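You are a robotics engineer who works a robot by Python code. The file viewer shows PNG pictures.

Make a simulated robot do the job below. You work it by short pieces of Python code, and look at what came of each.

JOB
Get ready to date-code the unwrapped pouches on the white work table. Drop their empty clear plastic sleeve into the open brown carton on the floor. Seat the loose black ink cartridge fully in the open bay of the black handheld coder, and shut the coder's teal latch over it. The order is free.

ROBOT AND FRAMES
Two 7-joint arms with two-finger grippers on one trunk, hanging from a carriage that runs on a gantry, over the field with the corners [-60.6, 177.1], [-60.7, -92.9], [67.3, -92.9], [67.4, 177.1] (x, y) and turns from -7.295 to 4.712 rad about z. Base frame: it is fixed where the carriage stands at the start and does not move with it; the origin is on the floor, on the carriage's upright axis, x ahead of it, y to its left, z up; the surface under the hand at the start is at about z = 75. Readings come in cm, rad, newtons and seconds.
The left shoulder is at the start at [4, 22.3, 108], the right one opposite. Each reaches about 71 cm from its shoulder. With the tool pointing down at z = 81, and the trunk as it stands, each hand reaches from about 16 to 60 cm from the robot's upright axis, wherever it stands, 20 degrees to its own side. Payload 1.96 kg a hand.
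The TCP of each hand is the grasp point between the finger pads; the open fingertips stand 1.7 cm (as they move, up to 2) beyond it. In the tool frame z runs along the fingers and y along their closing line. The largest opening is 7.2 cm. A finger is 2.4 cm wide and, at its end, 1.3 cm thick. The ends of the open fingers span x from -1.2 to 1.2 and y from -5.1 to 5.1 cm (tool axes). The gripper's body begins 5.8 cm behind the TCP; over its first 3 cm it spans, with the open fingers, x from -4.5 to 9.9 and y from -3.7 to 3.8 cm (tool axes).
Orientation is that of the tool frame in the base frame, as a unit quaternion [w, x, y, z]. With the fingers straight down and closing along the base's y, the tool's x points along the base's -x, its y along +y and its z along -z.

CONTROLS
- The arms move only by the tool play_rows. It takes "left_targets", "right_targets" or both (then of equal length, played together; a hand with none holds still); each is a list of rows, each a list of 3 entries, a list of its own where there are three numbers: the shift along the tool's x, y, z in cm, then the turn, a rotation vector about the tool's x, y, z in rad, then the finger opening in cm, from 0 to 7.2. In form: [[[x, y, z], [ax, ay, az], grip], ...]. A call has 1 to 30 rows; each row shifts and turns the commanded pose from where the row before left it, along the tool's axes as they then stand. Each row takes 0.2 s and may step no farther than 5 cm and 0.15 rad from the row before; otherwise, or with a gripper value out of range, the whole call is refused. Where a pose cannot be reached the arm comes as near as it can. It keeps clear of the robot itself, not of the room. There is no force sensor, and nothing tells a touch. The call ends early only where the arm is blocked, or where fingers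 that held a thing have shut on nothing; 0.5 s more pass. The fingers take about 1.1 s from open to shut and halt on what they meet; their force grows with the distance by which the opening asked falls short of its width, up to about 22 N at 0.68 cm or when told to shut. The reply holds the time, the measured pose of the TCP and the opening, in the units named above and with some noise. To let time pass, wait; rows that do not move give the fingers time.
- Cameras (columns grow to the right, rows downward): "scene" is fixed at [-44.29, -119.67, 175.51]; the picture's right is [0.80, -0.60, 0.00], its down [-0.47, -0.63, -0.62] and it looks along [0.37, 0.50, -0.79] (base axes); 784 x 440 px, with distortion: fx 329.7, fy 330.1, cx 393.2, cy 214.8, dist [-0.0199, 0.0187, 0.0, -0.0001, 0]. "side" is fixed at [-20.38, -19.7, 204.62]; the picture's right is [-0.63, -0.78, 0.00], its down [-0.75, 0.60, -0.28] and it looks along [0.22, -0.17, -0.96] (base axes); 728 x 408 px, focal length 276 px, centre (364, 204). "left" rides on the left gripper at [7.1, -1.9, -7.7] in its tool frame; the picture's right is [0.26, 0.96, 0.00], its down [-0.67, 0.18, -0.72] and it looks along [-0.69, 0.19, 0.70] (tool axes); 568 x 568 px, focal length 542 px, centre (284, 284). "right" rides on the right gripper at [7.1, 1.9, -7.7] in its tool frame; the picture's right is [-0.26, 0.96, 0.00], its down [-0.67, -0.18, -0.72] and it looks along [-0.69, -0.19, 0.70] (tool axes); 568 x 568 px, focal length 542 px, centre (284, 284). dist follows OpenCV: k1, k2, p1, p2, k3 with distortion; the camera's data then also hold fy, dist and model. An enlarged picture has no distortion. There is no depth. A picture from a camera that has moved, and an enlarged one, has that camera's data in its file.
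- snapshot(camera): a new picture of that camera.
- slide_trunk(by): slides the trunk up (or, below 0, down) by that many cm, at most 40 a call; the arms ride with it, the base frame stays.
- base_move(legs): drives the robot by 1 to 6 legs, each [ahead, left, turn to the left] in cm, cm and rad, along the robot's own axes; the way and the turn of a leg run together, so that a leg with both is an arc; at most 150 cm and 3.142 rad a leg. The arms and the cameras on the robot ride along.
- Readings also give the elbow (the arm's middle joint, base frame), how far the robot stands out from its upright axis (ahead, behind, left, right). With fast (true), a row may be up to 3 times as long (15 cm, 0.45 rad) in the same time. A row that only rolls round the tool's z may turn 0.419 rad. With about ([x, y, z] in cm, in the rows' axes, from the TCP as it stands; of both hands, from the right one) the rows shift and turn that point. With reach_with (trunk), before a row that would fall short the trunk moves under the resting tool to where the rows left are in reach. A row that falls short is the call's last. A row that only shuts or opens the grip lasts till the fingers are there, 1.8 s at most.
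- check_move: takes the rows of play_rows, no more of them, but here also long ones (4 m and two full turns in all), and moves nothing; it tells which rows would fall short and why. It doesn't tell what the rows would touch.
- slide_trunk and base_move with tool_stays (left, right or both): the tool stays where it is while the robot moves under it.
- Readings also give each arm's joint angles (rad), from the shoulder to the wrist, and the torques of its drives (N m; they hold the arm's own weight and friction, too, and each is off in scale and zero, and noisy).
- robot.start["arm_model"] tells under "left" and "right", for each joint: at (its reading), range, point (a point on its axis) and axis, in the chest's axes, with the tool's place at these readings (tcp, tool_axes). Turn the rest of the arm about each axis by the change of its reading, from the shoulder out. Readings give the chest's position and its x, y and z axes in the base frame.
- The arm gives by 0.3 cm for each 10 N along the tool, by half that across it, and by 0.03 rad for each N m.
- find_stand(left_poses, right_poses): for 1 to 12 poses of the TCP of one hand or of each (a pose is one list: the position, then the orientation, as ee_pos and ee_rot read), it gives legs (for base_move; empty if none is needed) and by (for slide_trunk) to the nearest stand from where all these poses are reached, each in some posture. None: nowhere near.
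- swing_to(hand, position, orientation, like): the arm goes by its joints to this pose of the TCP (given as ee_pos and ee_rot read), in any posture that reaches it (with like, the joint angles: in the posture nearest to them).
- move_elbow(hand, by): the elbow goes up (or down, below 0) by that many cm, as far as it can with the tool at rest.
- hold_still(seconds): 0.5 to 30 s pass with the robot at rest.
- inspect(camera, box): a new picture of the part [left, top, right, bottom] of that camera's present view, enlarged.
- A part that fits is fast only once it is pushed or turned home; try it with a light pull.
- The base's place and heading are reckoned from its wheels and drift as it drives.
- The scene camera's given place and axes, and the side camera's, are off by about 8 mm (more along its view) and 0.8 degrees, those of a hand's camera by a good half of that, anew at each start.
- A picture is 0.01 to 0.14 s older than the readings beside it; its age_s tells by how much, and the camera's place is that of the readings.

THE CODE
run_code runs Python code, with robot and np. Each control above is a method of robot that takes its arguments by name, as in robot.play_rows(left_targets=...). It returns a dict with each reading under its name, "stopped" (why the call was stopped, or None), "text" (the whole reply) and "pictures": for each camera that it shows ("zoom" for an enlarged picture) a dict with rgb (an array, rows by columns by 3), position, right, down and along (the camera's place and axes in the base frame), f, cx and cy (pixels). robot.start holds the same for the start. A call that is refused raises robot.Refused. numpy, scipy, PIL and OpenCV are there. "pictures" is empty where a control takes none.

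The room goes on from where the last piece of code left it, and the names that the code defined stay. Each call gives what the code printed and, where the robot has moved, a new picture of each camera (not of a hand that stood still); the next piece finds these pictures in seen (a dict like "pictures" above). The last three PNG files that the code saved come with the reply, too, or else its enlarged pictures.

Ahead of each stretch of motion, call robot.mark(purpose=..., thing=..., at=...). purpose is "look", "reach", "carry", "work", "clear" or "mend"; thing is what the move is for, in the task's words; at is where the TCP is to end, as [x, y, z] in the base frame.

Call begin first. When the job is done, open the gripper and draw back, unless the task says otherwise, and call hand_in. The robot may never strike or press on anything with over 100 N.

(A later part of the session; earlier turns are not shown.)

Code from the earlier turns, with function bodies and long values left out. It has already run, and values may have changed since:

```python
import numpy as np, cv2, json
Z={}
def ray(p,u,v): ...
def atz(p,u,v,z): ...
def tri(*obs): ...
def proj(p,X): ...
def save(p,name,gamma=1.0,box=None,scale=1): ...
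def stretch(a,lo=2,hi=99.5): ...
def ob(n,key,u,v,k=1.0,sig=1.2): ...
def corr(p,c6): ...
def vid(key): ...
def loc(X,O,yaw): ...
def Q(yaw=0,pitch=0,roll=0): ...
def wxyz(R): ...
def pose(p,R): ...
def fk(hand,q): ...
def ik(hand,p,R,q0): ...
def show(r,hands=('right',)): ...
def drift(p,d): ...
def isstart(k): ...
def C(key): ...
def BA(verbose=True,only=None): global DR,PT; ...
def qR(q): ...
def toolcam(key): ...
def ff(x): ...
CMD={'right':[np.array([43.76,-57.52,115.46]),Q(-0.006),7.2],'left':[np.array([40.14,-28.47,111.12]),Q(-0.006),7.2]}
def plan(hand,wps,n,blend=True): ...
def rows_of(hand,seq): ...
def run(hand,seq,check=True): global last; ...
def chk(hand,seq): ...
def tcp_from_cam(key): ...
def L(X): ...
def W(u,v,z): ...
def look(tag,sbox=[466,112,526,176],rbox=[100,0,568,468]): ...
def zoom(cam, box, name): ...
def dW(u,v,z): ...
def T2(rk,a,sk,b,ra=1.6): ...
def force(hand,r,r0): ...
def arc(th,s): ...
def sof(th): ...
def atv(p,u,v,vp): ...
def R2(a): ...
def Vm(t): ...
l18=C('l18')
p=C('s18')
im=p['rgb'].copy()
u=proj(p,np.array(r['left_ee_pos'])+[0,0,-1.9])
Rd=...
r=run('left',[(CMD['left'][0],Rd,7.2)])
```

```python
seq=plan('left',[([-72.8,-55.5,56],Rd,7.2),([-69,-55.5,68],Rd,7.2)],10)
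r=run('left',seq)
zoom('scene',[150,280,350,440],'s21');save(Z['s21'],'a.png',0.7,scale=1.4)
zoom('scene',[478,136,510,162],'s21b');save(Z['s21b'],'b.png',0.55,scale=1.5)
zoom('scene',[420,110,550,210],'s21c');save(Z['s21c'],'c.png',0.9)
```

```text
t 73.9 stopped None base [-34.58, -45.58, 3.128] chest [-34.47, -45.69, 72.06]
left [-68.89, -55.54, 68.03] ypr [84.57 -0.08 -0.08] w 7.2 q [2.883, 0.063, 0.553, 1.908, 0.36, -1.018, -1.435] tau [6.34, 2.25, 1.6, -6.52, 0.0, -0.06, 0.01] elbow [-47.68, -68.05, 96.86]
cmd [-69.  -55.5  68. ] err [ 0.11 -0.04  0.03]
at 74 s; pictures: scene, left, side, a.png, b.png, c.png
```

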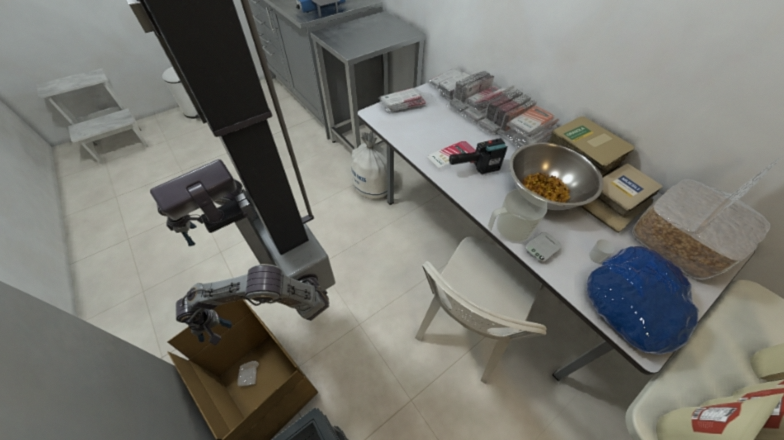

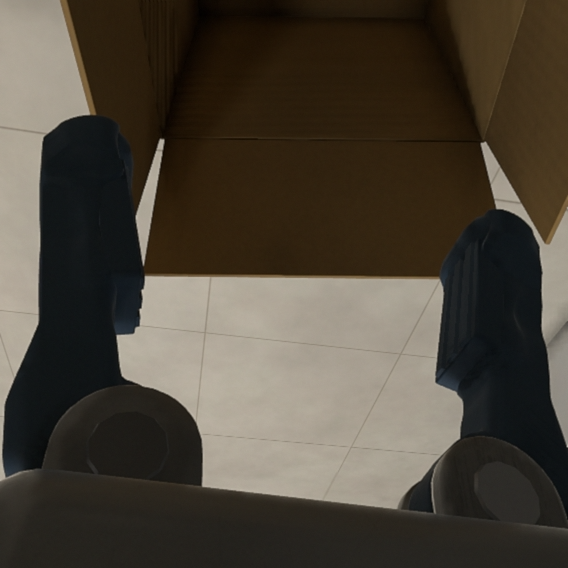

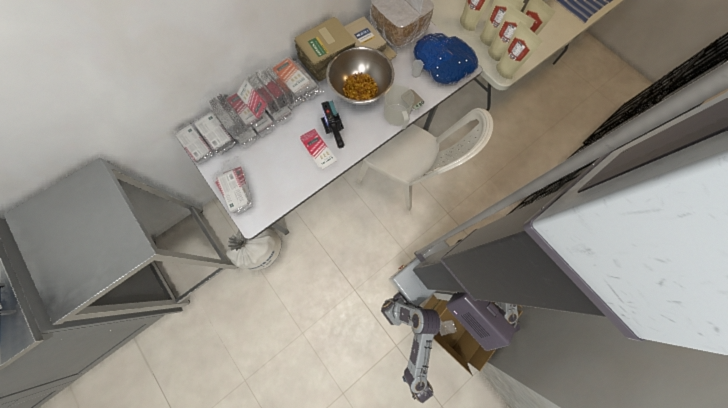

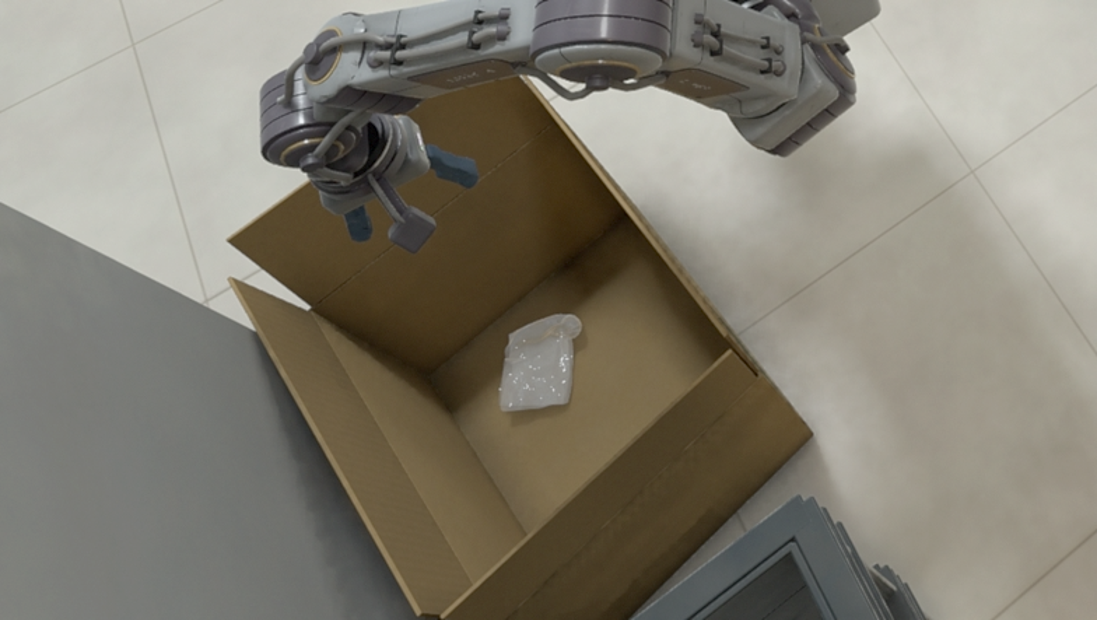

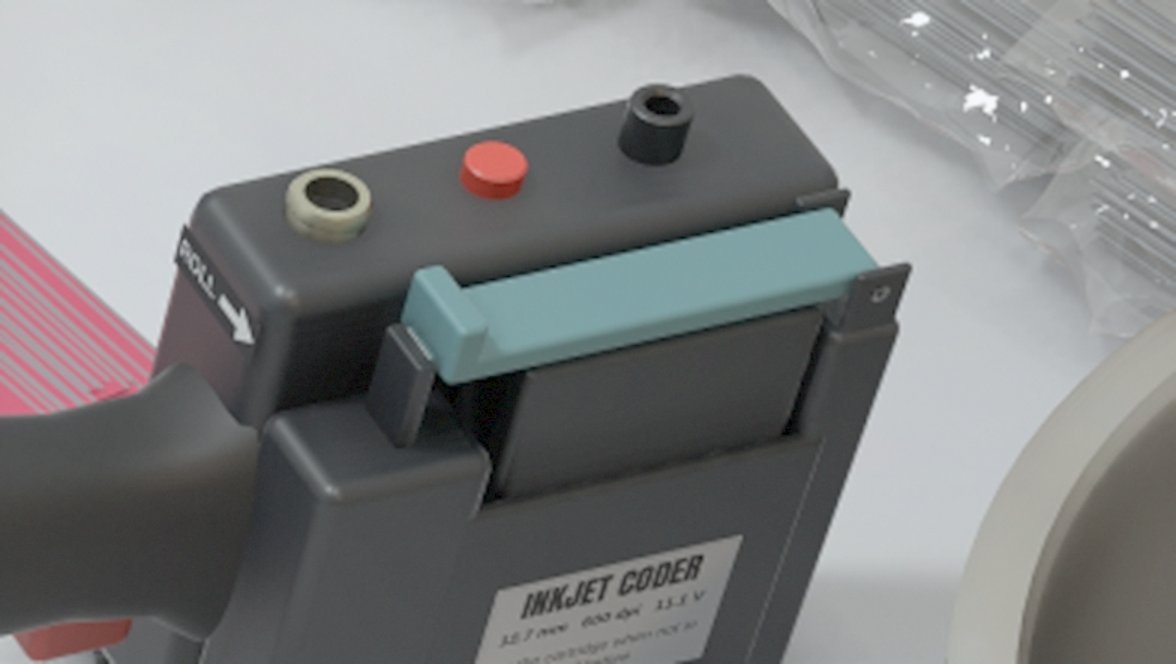

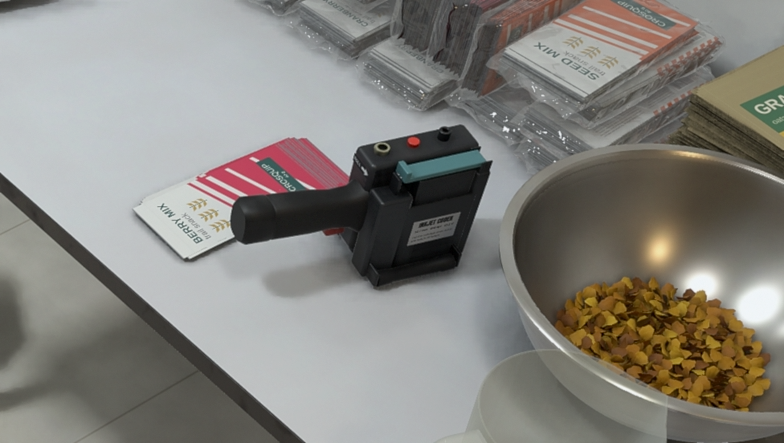

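Request:
hand_in()

```text
Handed in.
```

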